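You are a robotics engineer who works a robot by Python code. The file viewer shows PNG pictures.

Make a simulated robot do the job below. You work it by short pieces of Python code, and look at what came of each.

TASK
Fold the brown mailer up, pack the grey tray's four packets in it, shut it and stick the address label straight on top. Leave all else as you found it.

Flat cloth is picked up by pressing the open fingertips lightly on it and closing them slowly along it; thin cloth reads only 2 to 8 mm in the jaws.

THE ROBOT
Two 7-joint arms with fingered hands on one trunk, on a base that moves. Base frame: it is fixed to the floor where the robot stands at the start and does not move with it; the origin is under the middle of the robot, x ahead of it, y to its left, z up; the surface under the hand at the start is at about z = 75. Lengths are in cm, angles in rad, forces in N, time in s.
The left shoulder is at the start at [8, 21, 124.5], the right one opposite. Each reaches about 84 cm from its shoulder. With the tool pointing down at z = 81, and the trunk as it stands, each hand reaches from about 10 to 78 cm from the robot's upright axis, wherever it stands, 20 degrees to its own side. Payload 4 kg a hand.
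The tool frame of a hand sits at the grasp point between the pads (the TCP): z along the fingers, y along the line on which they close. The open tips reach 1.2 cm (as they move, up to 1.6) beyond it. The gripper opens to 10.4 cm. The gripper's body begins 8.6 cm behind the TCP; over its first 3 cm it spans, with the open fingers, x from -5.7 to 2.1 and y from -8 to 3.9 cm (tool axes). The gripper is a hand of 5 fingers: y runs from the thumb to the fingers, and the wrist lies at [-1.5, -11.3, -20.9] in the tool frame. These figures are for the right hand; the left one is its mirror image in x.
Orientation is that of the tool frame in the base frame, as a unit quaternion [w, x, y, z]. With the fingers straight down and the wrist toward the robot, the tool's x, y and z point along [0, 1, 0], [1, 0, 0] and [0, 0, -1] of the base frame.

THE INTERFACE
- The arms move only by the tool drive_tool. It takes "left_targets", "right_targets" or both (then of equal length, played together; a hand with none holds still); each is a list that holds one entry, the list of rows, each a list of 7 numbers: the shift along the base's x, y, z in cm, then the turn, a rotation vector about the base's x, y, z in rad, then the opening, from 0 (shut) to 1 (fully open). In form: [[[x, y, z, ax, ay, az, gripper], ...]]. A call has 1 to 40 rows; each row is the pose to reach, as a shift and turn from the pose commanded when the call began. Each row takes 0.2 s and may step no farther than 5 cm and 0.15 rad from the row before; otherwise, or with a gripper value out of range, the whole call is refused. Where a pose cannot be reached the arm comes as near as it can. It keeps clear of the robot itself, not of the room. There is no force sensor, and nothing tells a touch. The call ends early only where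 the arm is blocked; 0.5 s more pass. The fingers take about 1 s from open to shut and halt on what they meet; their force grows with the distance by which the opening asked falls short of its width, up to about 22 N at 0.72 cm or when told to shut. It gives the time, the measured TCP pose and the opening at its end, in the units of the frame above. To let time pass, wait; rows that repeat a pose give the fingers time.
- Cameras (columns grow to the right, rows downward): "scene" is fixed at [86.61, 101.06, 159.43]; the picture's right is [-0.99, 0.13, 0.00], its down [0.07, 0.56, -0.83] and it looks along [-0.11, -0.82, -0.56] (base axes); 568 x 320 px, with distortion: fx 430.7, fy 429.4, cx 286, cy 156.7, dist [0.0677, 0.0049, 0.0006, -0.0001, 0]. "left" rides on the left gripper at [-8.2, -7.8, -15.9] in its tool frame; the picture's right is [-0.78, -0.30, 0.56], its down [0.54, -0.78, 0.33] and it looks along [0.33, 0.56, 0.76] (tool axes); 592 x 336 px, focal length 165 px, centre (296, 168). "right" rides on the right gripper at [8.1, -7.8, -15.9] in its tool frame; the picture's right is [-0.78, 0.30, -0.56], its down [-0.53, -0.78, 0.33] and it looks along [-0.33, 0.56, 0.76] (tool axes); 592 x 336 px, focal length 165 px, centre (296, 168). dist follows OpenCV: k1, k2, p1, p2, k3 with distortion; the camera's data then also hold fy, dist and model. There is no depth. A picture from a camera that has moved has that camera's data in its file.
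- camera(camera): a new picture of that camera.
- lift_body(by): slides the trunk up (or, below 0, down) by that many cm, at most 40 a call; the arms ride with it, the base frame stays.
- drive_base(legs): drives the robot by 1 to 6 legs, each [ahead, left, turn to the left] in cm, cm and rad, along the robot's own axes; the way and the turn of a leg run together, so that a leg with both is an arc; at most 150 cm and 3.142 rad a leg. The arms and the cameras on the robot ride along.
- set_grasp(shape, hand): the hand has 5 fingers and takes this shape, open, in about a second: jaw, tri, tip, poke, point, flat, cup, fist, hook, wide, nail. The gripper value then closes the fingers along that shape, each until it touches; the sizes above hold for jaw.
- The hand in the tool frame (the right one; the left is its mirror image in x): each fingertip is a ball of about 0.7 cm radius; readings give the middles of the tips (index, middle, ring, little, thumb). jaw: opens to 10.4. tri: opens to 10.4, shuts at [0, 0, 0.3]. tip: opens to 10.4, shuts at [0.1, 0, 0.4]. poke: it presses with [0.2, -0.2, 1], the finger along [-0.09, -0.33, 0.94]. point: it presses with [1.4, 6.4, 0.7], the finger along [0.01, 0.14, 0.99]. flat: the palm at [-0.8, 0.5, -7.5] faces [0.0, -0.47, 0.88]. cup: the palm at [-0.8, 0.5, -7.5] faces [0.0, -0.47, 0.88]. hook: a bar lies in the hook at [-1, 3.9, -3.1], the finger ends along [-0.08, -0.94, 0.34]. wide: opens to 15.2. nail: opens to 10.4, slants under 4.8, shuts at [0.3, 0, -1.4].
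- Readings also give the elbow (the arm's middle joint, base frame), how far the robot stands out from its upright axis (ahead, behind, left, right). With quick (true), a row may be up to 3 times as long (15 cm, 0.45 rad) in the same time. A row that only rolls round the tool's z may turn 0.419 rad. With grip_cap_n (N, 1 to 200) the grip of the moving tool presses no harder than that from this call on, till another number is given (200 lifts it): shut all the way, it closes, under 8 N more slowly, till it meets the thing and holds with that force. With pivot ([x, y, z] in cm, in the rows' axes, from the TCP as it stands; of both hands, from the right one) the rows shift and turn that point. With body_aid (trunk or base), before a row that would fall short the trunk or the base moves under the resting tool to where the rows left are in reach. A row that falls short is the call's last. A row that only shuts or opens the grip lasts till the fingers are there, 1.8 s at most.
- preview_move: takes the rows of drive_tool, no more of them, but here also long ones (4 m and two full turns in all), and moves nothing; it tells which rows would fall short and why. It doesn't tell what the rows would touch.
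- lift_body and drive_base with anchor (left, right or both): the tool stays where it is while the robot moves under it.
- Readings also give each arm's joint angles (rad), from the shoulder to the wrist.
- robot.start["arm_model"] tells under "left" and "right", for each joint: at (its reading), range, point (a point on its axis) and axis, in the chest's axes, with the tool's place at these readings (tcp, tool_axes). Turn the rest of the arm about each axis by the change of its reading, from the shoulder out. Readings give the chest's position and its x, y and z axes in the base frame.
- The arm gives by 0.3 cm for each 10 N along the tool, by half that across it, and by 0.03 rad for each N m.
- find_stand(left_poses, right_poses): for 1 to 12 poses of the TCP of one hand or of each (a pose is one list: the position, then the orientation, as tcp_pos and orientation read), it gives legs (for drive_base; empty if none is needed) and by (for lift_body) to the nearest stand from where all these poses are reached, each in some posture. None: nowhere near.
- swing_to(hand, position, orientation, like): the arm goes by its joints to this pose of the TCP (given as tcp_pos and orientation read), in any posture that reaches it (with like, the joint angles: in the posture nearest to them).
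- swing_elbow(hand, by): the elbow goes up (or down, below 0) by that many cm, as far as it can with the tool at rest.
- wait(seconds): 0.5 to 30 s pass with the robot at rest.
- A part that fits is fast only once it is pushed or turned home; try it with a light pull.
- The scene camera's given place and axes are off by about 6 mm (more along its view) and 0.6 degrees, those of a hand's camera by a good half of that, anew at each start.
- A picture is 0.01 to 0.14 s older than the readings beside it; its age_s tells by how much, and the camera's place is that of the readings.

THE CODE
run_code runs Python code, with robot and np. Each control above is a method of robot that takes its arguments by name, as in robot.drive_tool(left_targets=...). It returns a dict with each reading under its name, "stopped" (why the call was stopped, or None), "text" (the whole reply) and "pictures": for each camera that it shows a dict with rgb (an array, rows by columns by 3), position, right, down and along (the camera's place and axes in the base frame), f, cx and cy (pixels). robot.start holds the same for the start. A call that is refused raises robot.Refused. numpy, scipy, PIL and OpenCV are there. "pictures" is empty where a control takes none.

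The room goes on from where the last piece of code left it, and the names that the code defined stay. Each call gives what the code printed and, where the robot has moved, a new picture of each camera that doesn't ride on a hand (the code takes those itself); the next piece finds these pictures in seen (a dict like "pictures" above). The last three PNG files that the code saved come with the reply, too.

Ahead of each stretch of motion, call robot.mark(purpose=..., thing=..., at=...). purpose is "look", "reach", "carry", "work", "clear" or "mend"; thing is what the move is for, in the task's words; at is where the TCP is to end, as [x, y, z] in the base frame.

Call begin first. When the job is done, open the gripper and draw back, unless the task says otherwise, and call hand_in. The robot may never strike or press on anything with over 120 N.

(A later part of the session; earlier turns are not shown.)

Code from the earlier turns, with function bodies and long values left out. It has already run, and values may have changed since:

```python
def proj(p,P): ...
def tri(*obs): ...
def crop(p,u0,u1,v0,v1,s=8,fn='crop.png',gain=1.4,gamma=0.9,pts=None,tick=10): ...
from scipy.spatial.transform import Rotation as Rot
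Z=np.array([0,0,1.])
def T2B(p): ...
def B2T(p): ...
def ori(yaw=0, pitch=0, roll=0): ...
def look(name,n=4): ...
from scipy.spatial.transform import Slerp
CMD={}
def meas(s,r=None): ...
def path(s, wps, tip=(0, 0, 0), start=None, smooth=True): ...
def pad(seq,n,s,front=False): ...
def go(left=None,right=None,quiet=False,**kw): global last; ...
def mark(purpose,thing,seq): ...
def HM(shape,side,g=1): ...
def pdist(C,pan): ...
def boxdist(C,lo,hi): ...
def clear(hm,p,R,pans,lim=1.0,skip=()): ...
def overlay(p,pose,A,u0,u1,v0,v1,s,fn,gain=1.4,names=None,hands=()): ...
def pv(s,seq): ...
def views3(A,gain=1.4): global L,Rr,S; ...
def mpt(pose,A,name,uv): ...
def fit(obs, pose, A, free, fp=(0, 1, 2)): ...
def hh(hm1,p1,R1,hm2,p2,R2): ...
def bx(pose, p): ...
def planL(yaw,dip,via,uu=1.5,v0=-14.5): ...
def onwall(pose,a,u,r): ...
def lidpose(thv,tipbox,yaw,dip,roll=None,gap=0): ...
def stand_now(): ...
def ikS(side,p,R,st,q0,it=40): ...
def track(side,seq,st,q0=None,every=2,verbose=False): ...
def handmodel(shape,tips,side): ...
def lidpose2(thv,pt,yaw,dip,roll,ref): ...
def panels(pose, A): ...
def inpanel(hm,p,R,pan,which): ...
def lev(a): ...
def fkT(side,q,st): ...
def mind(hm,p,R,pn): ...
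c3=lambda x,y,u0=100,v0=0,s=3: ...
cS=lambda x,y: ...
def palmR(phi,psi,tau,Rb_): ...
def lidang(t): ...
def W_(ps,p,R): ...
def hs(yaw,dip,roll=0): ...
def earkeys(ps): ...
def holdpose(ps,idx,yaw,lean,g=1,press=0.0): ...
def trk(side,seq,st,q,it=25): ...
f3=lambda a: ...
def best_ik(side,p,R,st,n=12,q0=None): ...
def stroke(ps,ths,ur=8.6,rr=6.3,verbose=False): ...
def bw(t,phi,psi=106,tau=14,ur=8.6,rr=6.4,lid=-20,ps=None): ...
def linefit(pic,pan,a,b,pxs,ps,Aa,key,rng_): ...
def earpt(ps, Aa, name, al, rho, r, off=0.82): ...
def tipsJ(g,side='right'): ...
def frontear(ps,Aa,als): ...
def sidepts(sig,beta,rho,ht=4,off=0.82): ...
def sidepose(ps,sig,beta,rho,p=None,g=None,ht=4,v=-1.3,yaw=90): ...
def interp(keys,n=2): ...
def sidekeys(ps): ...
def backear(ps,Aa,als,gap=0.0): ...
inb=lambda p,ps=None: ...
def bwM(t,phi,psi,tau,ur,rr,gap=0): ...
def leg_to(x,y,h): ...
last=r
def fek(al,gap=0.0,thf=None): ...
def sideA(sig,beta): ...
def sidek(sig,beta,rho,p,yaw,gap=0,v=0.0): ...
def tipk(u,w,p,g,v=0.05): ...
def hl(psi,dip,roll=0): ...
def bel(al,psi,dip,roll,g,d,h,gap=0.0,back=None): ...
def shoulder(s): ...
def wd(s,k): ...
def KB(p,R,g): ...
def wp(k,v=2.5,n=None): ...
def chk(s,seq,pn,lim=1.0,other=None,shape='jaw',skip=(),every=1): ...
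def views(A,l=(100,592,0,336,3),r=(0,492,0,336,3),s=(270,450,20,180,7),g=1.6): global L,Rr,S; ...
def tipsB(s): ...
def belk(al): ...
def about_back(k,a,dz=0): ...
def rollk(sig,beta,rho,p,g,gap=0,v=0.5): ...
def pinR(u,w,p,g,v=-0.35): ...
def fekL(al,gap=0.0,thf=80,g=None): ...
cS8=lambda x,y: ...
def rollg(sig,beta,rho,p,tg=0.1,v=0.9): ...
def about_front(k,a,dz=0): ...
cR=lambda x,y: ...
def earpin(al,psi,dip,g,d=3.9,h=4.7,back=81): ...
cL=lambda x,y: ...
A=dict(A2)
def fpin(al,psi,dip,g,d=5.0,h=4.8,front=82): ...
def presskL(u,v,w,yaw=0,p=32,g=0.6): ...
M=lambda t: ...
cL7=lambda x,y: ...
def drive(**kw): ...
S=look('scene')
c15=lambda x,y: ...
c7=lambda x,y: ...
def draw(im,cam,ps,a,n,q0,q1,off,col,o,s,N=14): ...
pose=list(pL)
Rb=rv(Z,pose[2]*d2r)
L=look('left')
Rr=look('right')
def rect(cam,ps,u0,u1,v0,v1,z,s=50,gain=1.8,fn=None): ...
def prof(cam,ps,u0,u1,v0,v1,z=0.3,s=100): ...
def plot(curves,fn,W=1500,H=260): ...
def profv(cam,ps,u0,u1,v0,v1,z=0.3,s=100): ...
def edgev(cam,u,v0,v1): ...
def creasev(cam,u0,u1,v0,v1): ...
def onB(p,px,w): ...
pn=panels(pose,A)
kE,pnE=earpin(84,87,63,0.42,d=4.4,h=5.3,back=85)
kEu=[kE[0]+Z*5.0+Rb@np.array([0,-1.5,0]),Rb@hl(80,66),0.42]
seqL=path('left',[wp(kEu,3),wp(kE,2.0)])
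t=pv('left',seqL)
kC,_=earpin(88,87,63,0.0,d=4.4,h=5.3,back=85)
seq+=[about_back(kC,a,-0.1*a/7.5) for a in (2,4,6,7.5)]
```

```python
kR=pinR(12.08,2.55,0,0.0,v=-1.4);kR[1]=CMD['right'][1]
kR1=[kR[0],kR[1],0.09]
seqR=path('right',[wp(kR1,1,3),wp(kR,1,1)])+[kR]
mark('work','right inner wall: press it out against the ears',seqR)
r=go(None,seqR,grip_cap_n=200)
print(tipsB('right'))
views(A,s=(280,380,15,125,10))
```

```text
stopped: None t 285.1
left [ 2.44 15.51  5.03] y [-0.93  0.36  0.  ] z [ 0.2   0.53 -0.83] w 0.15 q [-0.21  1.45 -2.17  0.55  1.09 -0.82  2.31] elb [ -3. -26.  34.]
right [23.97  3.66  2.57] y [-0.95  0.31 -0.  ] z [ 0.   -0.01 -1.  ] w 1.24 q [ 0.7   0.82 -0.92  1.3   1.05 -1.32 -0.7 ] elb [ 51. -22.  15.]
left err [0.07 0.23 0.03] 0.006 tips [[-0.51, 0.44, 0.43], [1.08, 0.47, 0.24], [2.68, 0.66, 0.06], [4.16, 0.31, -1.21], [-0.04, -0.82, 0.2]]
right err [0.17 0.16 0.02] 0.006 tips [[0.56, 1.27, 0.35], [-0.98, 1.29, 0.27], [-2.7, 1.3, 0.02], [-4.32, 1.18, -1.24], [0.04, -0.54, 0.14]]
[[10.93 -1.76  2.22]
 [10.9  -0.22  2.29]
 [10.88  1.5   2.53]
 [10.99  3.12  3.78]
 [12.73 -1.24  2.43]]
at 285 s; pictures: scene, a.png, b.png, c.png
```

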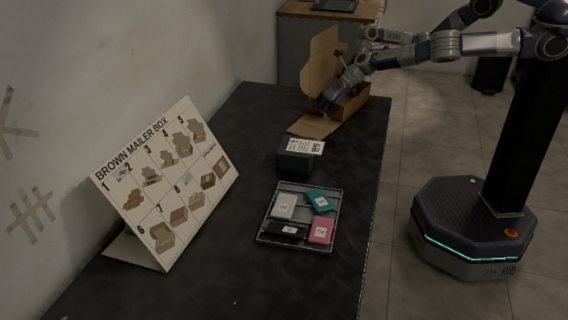

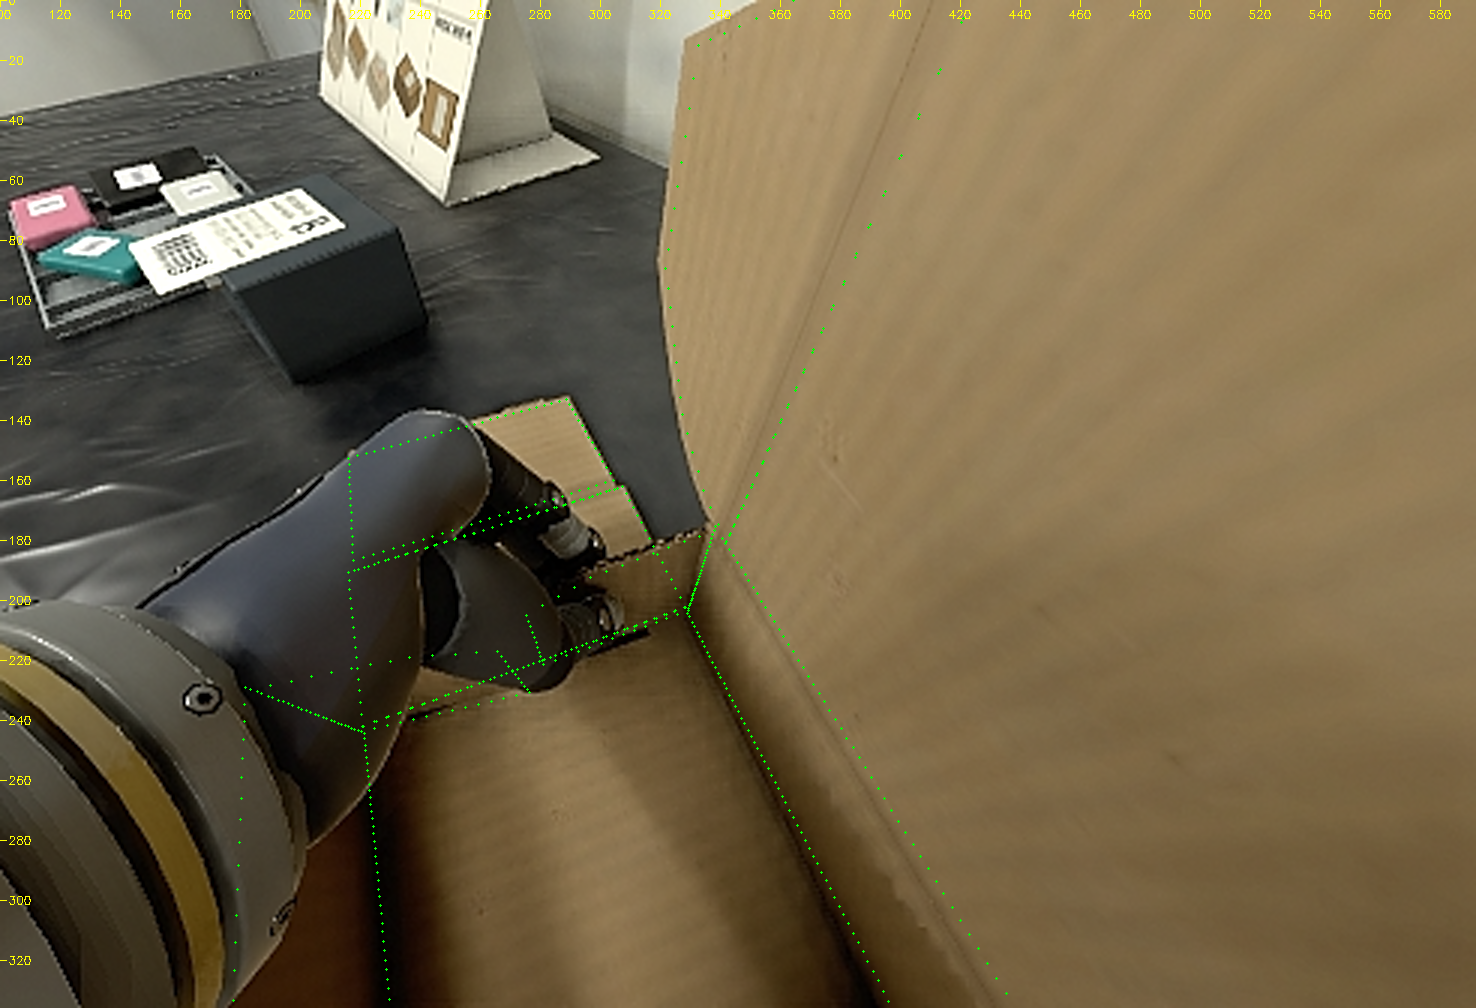

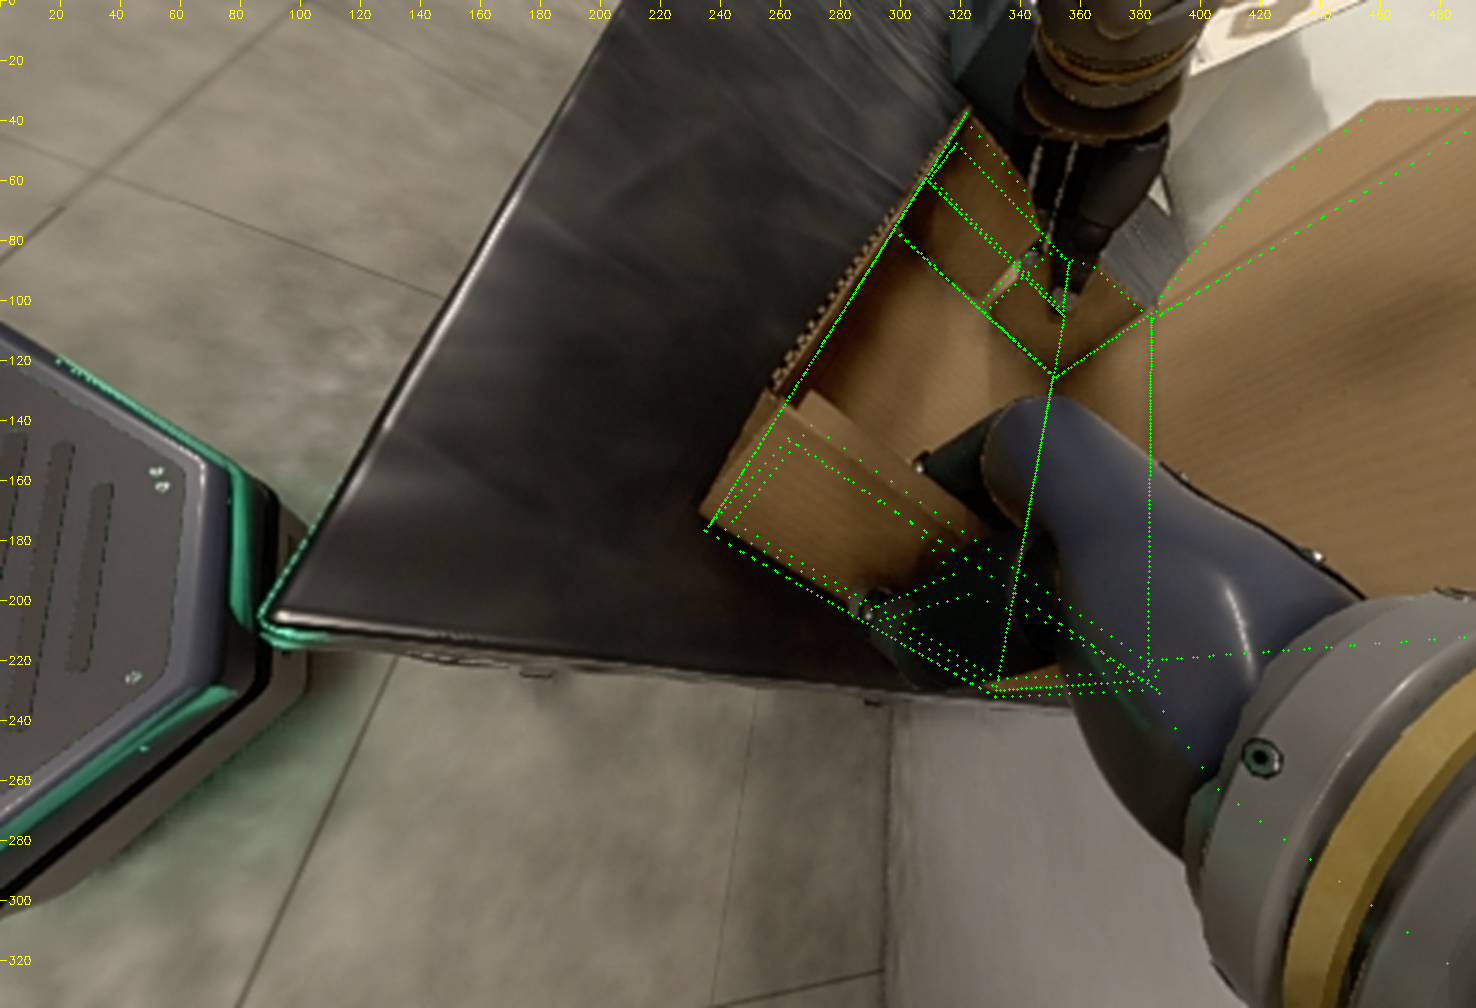

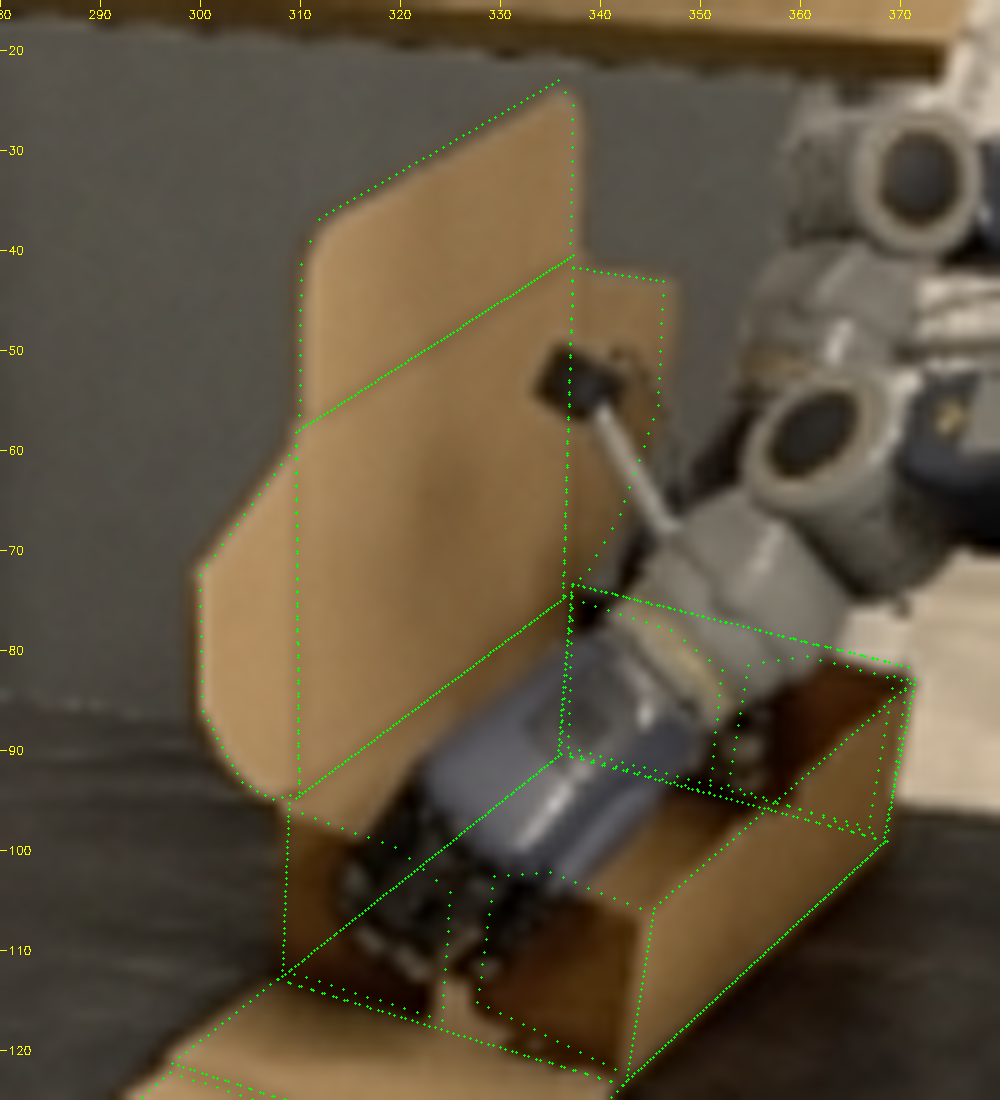

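```python
crop(Rr,220,340,110,210,11,'b.png',2.0)
```

```text
at 285 s; pictures: b.png
```

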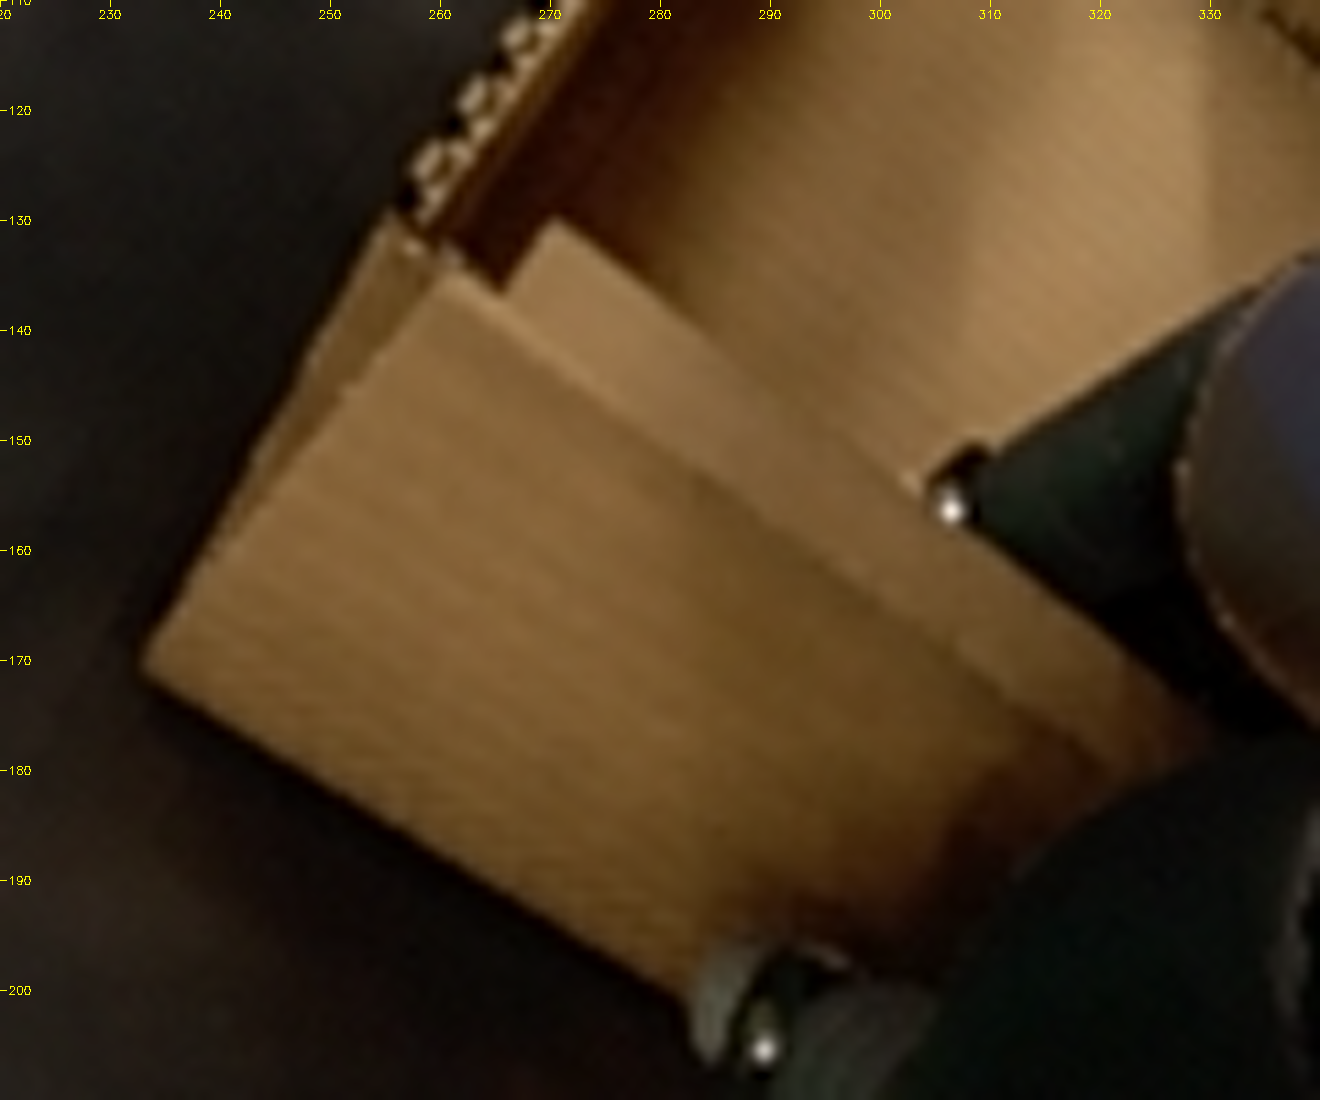

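```python
for nm,px,w in (('side bottom corner',(232.8,171),0.1),('side top corner',(259.8,135),7.95),('ear root top',(255.5,129.5),7.7),('strip front inner',(270.5,129.5),8.44),('strip front outer',(265.5,137),8.08)):
    print(nm,onB(Rr,px,w))
pose=list(bx(pose,(-0.28,0,0))[:2])+[pose[2],0]
A['back']=91
hR=(HM('jaw','right',0.09),*meas('right'))
pn9=panels(pose,{**A,'front':90})
def comb(idx,u,v,w,yaw,p,g):
    R=Rb@ori(yaw,p);return [bx(pose,(u,v,w))-R@tipsJ(g,'left')[idx],R,g]
for idx,yaw,p,g in ((0,0,40,0.25),(0,0,45,0.22),(0,5,40,0.25),(0,10,40,0.25),(1,-20,42,0.25),(1,-25,42,0.25),(1,-30,42,0.25),(0,0,36,0.3),(0,10,36,0.3)):
    k=comb(idx,11.55,0,9.25,yaw,p,g);th_=inb(k[0]+k[1]@tipsJ(g,'left')[4]);dv=-8.45-th_[1]
    k=comb(idx,11.55,dv,9.25,yaw,p,g);hm=HM('jaw','left',g)
    print(idx,yaw,p,g,'v %.1f'%dv,'thumb',inb(k[0]+k[1]@tipsJ(g,'left')[4]).round(1),clear(hm,k[0],k[1],pn9,0.6),hh(hm,k[0],k[1],*hR),'wd %.0f'%wd('left',k))
```

```text
side bottom corner [11.67 -8.29  0.1 ]
side top corner [11.35 -8.37  7.95]
ear root top [10.96 -8.86  7.7 ]
strip front inner [10.68 -7.94  8.44]
strip front outer [11.29 -7.94  8.08]
0 0 40 0.25 v -5.2 thumb [11.  -8.4  6.7] ['front-thumb -0.1', 'eFR-thumb 0.3', 'sR-thumb 0.5', 'tR-index 0.2', 'iR-index 0.2'] middle/palm 1.0 wd 40
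0 0 45 0.22 v -5.7 thumb [11.  -8.4  6.6] ['front-thumb -0.1', 'eFR-thumb 0.3', 'sR-thumb 0.5', 'tR-index 0.2', 'iR-index 0.2'] middle/palm 1.5 wd 40
0 5 40 0.25 v -5.2 thumb [11.2 -8.4  6.7] ['front-thumb -0.1', 'eFR-thumb 0.1', 'sR-thumb 0.3', 'tR-index 0.2', 'iR-index 0.2'] middle/palm 1.1 wd 40
0 10 40 0.25 v -5.2 thumb [11.5 -8.4  6.7] ['front-thumb -0.1', 'eFR-thumb -0.0', 'sR-thumb 0.1', 'tR-index 0.2', 'iR-index 0.2'] middle/palm 1.2 wd 40
1 -20 42 0.25 v -5.1 thumb [11.5 -8.4  6.6] ['front-thumb -0.1', 'eFR-thumb -0.0', 'sR-thumb 0.1', 'tR-middle 0.2', 'iR-middle 0.2'] ring/palm 0.7 wd 42
1 -25 42 0.25 v -5.1 thumb [11.2 -8.4  6.6] ['front-thumb -0.1', 'eFR-thumb 0.1', 'sR-thumb 0.3', 'tR-middle 0.2', 'iR-middle 0.2'] ring/palm 0.6 wd 43
1 -30 42 0.25 v -5.2 thumb [10.9 -8.4  6.6] ['front-thumb -0.1', 'eFR-thumb 0.3', 'sR-thumb 0.5', 'tR-middle 0.2', 'iR-middle 0.2'] ring/palm 0.5 wd 45
0 0 36 0.3 v -4.7 thumb [11.  -8.4  6.6] ['front-thumb -0.1', 'eFR-thumb 0.3', 'sR-thumb 0.5', 'tR-index 0.2', 'iR-index 0.2'] middle/palm 0.3 wd 40
0 10 36 0.3 v -4.6 thumb [11.6 -8.5  6.6] ['front-thumb -0.1', 'eFR-thumb -0.0', 'sR-thumb 0.0', 'tR-index 0.2', 'iR-index 0.2'] middle/palm 0.6 wd 40
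at 285 s; pictures: none, as the robot has not moved
```

```python
GC=0.25
kH=comb(0,11.5,-6.9,10.2,3,42,GC)
k0=CMD['left'];ko=[k0[0],k0[1],0.3]
ku=[k0[0]+Z*6.5+Rb@np.array([0.5,-2.0,0]),Rb@hl(80,60),0.3]
km=KB((0,-6,13),Rb.T@Slerp([0,1],Rot.from_matrix([ku[1],kH[1]]))(0.55).as_matrix(),0.27)
kh2=[kH[0]+Rb@np.array([-2.5,-1.0,1.8]),Slerp([0,1],Rot.from_matrix([ku[1],kH[1]]))(0.92).as_matrix(),GC]
seqL=path('left',[wp(ko,1,2),wp(ku,2.6),wp(km,3),wp(kh2,3),wp(kH,1.8)])
pn=panels(pose,A)
chk('left',seqL,pn,1.2,hR)
print(pv('left',seqL))
```

```text
0 [-11.7   3.1   5. ] wd 56.6 ['eBL-index 0.5'] wrist/palm 11.6
1 [-11.7   3.1   5. ] wd 56.6 [] wrist/palm 11.6
2 [-11.6   2.7   7. ] wd 55.7 ['eBL-index 1.1'] wrist/palm 13.4
3 [-11.4   1.7  10.4] wd 54.2 [] wrist/palm 16.0
4 [-11.    0.7  11.7] wd 52.6 [] thumb/middle 16.0
5 [-9.8 -0.4 12.1] wd 50.2 [] thumb/middle 15.0
6 [-7.9 -1.7 12.5] wd 47.6 [] thumb/middle 13.5
7 [-5.6 -3.1 12.7] wd 45.0 [] thumb/middle 11.8
8 [-3.1 -4.4 12.9] wd 42.6 [] thumb/index 9.9
9 [-0.8 -5.6 13. ] wd 40.6 [] thumb/index 8.5
10 [ 1.4 -6.8 12.9] wd 38.8 [] thumb/palm 7.6
11 [ 3.8 -8.2 12.5] wd 37.2 [] index/palm 6.4
12 [ 6.2 -9.4 11.8] wd 36.2 [] index/palm 5.2
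13 [ 8.2 -9.7 11.1] wd 36.1 [] index/palm 4.4
14 [ 9.7 -9.3 10.2] wd 36.9 [] index/palm 3.6
15 [11.  -8.7  9.1] wd 38.0 ['front-thumb 1.0', 'eFR-thumb 1.1', 'tR-index 1.1', 'iR-index 1.1'] middle/palm 2.9
every row is in reach
at 285 s; pictures: scene
```

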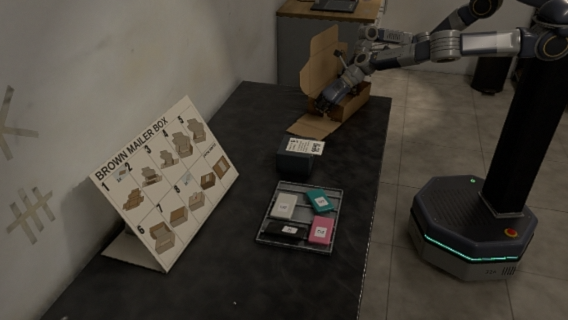

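```python
mark('reach','right strip and front wall',seqL)
r=go(seqL,None)
print(tipsB('left'));print(tipsB('right'))
views(A,l=(180,440,80,300,5),r=(200,400,60,230,6),s=(280,390,15,125,9))
```

```text
stopped: None t 290.0
left [20.15 -2.94  9.09] y [0.2  0.72 0.67] z [ 0.17  0.64 -0.75] w 2.66 q [ 0.09  1.47 -2.22  1.64 -0.35 -1.02  2.19] elb [-11. -29.  35.]
right [23.78  3.54  2.7 ] y [-0.95  0.31 -0.  ] z [ 0.   -0.01 -1.  ] w 1.16 q [ 0.7   0.81 -0.92  1.3   1.05 -1.31 -0.7 ] elb [ 51. -23.  15.]
left err [-0.07  0.03 -0.05] 0.007 tips [[-0.57, 1.97, 0.38], [1.12, 2.04, 0.38], [2.7, 1.93, 0.0], [4.3, 2.3, -1.15], [-0.04, -2.15, 0.31]]
right err [-0.02  0.04  0.15] 0.007 tips [[0.56, 1.27, 0.35], [-0.93, 1.26, 0.33], [-2.74, 1.16, -0.14], [-4.17, 1.22, -1.07], [0.04, -0.54, 0.14]]
[[ 11.4   -6.91  10.11]
 [  9.71  -6.95  10.17]
 [  8.15  -7.36  10.39]
 [  6.58  -7.93  11.5 ]
 [ 11.02 -10.06   7.43]]
[[11.06 -1.94  2.35]
 [11.07 -0.45  2.36]
 [11.17  1.37  2.82]
 [11.1   2.8   3.74]
 [12.87 -1.41  2.56]]
at 290 s; pictures: scene, a.png, b.png, c.png
```

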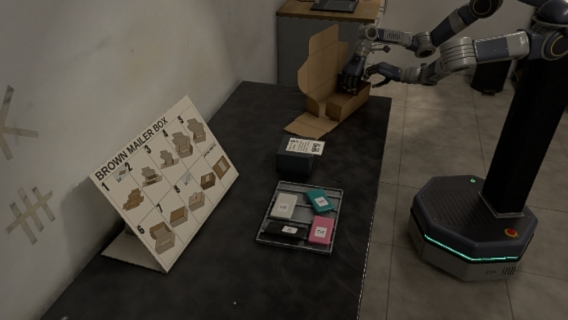

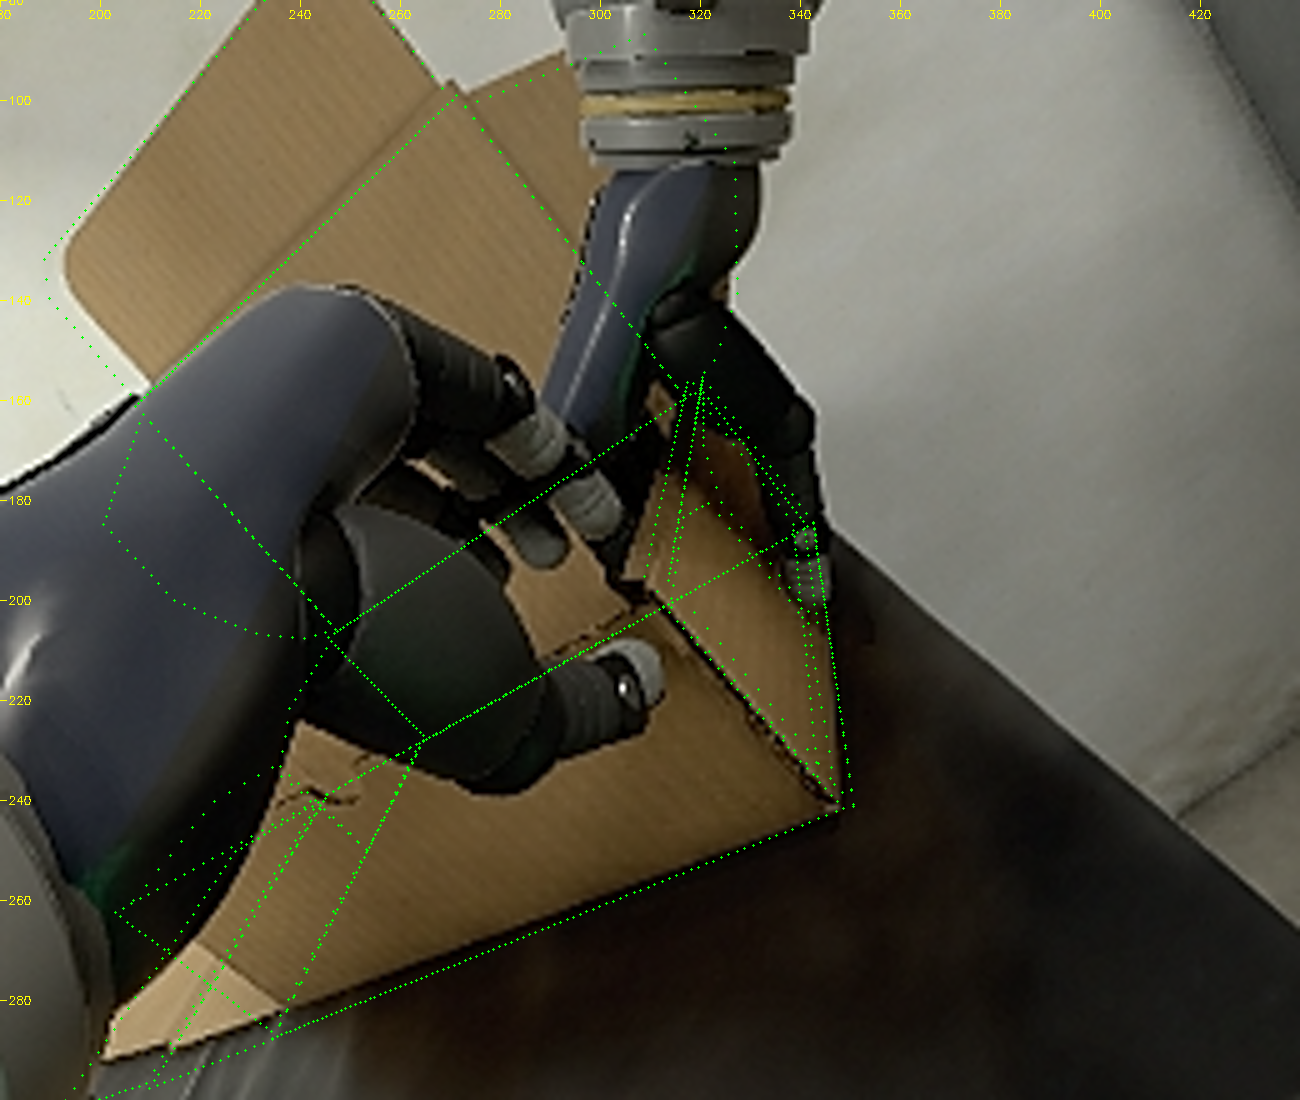

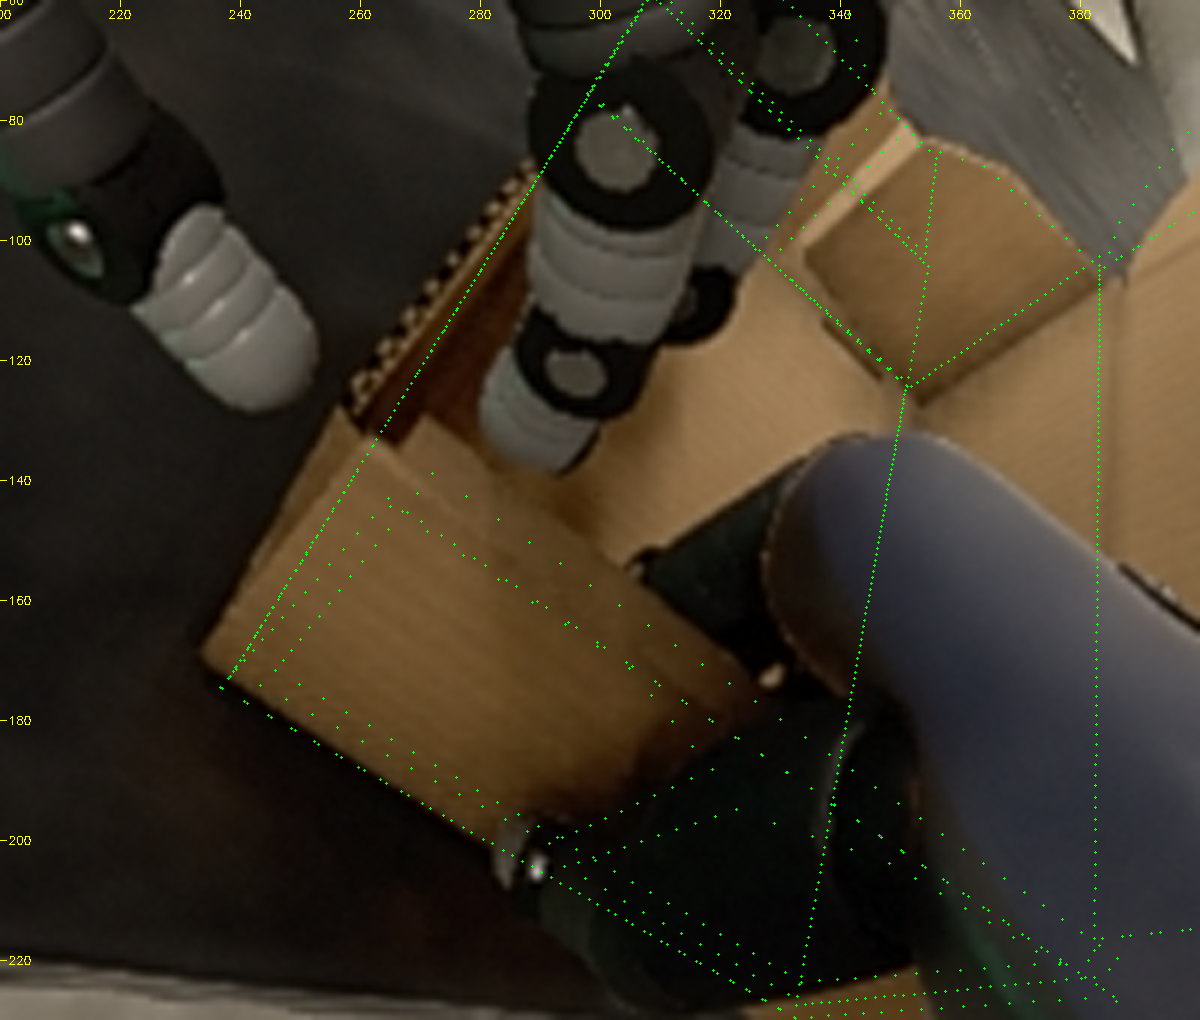

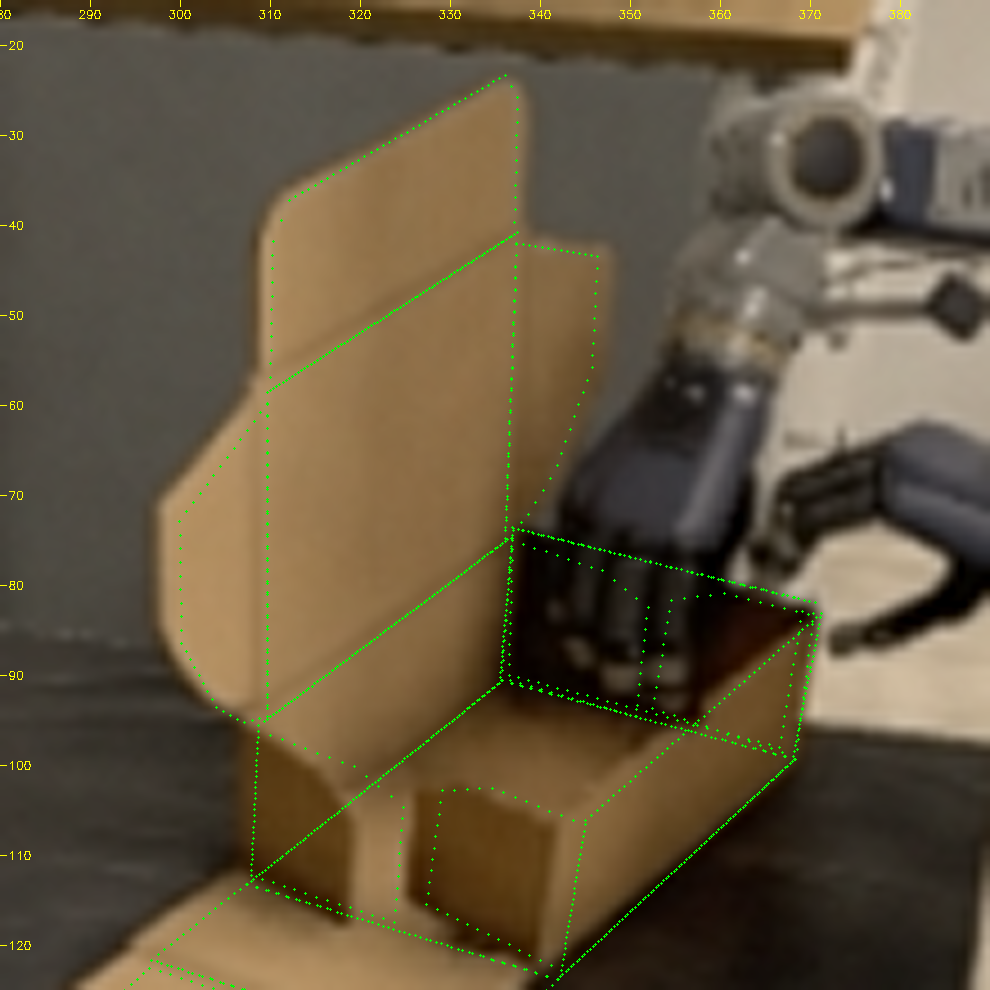

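```python
crop(L,285,360,160,250,12,'a.png',2.0);crop(Rr,225,300,110,180,14,'b.png',2.0)
for nm,a,b in (('ridge',(304.5,193.5),(271,128.5)),('strip outer',(308.7,195.5),(265.8,134.7)),('side top',(310,197),(260.5,133.3)),('bottom',(348,241),(233,169))):
    X,e=tri((L,*a),(Rr,*b));print(nm,inb(B2T(X)).round(2),e)
# right camera against the left fingertips
p,R=meas('left')
for t in last['left_fingertips']: print(proj(Rr,T2B(p+R@np.array(t))).round(1),proj(L,T2B(p+R@np.array(t))).round(1))
p,R=meas('right')
for t in last['right_fingertips']: print('R',proj(Rr,T2B(p+R@np.array(t))).round(1),proj(L,T2B(p+R@np.array(t))).round(1))
```

```text
ridge [11.47 -8.01  9.01] [array([-0.4, -0.1]), array([-0.3,  0.6])]
strip outer [11.78 -8.06  8.52] [array([-0.1, -0. ]), array([-0.1,  0.1])]
side top [11.95 -8.43  8.45] [array([-0.3, -0. ]), array([-0.2,  0.4])]
bottom [12.13 -8.45  0.85] [array([-0.2, -0. ]), array([-0.1,  0.1])]
[290.4 129.9] [299.5 182.5]
[297.3 115. ] [288.9 188.9]
[300.5  98.5] [278.1 195. ]
[308.5  73.7] [262.3 196.7]
[242.8 120.1] [306.9 215.6]
R [290.4 186.9] [332.9 205.3]
R [300.2 193. ] [332.7 200.1]
R [313.5 199.9] [331.6 192.3]
R [327.2 203.5] [328.3 184.8]
R [290.1 202.2] [341.7 197.4]
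at 290 s; pictures: a.png, b.png
```

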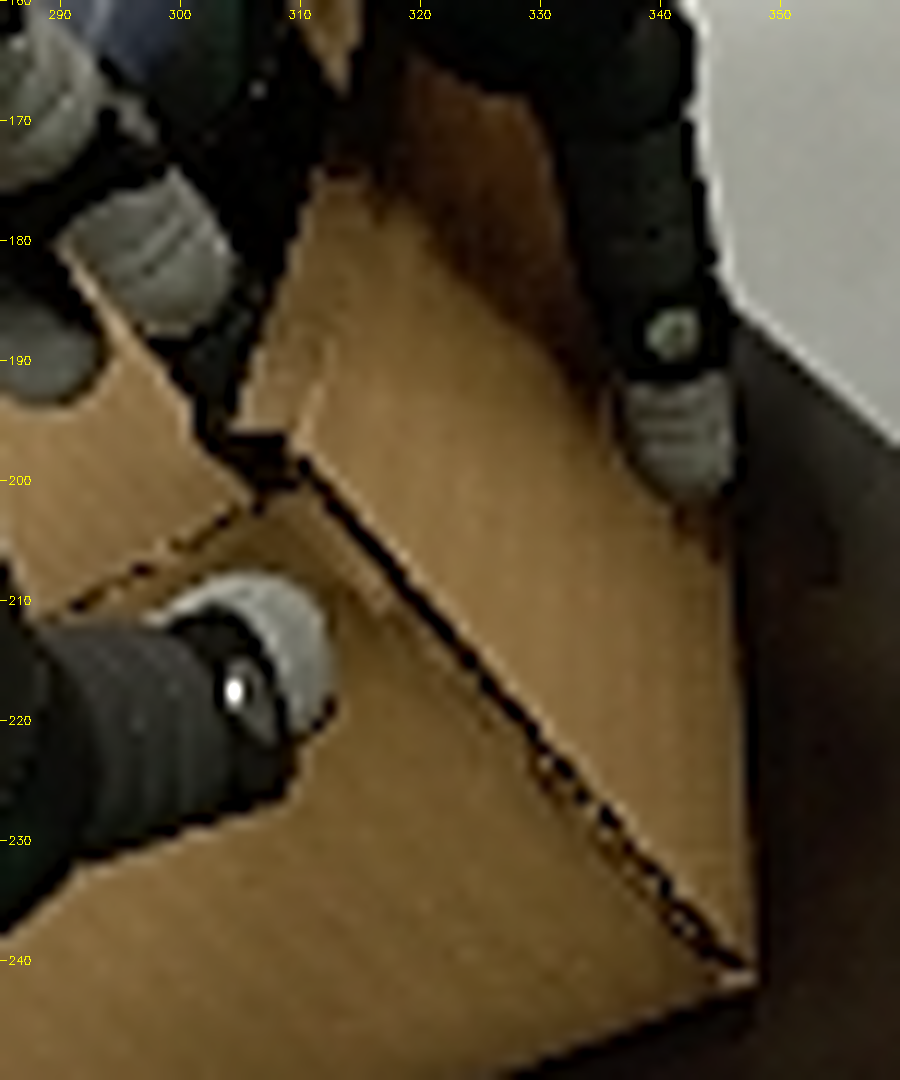

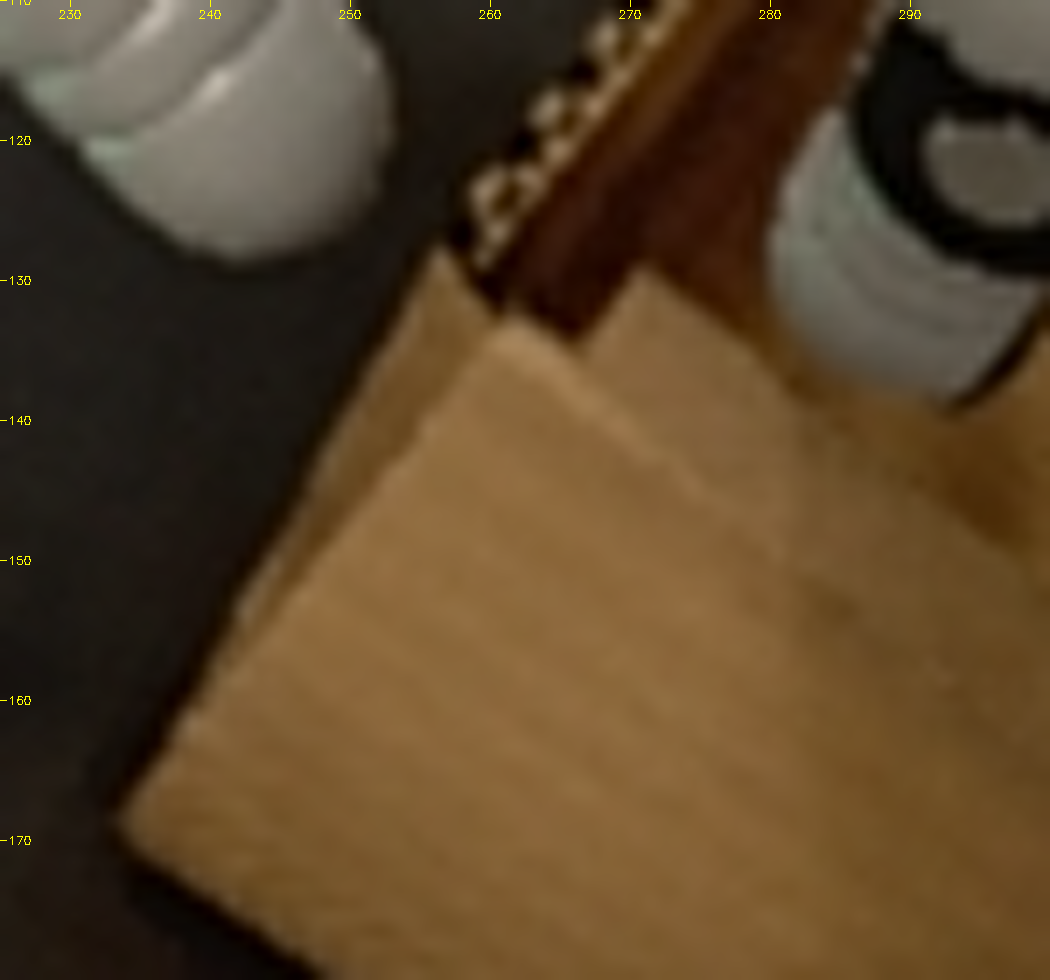

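```python
kR=[CMD['right'][0]-Z*0.55,CMD['right'][1],0.0]
seqR=path('right',[wp(kR,0.3)])
k1=comb(0,11.55,-6.55,9.55,3,42,GC);k2=comb(0,11.55,-5.55,9.45,3,42,GC)
seqL=path('left',[wp(k1,0.4,2),wp(k2,0.3)])
seqR=pad(seqR,len(seqL),'right')
mark('work','front wall: push it upright',seqL)
r=go(seqL,seqR,grip_cap_n=200)
print(tipsB('left'));print(tipsB('right'))
L=look('left');Rr=look('right');S=look('scene')
crop(L,275,360,160,250,12,'a.png',2.0);crop(Rr,220,320,100,190,12,'b.png',2.0);overlay(S,pose,A,280,390,15,125,9,'c.png',1.8)
```

```text
stopped: None t 291.6
left [20.61 -1.78  8.4 ] y [0.2  0.72 0.66] z [ 0.17  0.64 -0.75] w 2.65 q [ 0.07  1.45 -2.21  1.57 -0.35 -0.98  2.2 ] elb [-11. -29.  34.]
right [23.82  3.76  2.42] y [-0.95  0.31 -0.  ] z [ 0. -0. -1.] w 1.16 q [ 0.7   0.81 -0.92  1.29  1.05 -1.3  -0.71] elb [ 51. -22.  15.]
left err [-0.08 -0.07  0.01] 0.007 tips [[-0.57, 1.97, 0.38], [1.12, 2.04, 0.38], [2.7, 1.93, 0.0], [4.3, 2.3, -1.15], [0.05, -2.3, 0.29]]
right err [0.02 0.26 0.42] 0.006 tips [[0.56, 1.27, 0.35], [-0.98, 1.13, 0.17], [-2.74, 1.16, -0.14], [-4.17, 1.22, -1.07], [-0.02, -0.6, 0.07]]
[[11.46 -5.66  9.42]
 [ 9.77 -5.7   9.47]
 [ 8.21 -6.11  9.68]
 [ 6.64 -6.68 10.79]
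 [11.01 -8.94  6.66]]
[[11.03 -1.71  2.07]
 [11.17 -0.17  2.25]
 [11.14  1.59  2.55]
 [11.08  3.02  3.48]
 [12.9  -1.13  2.35]]
at 292 s; pictures: scene, a.png, b.png, c.png
```

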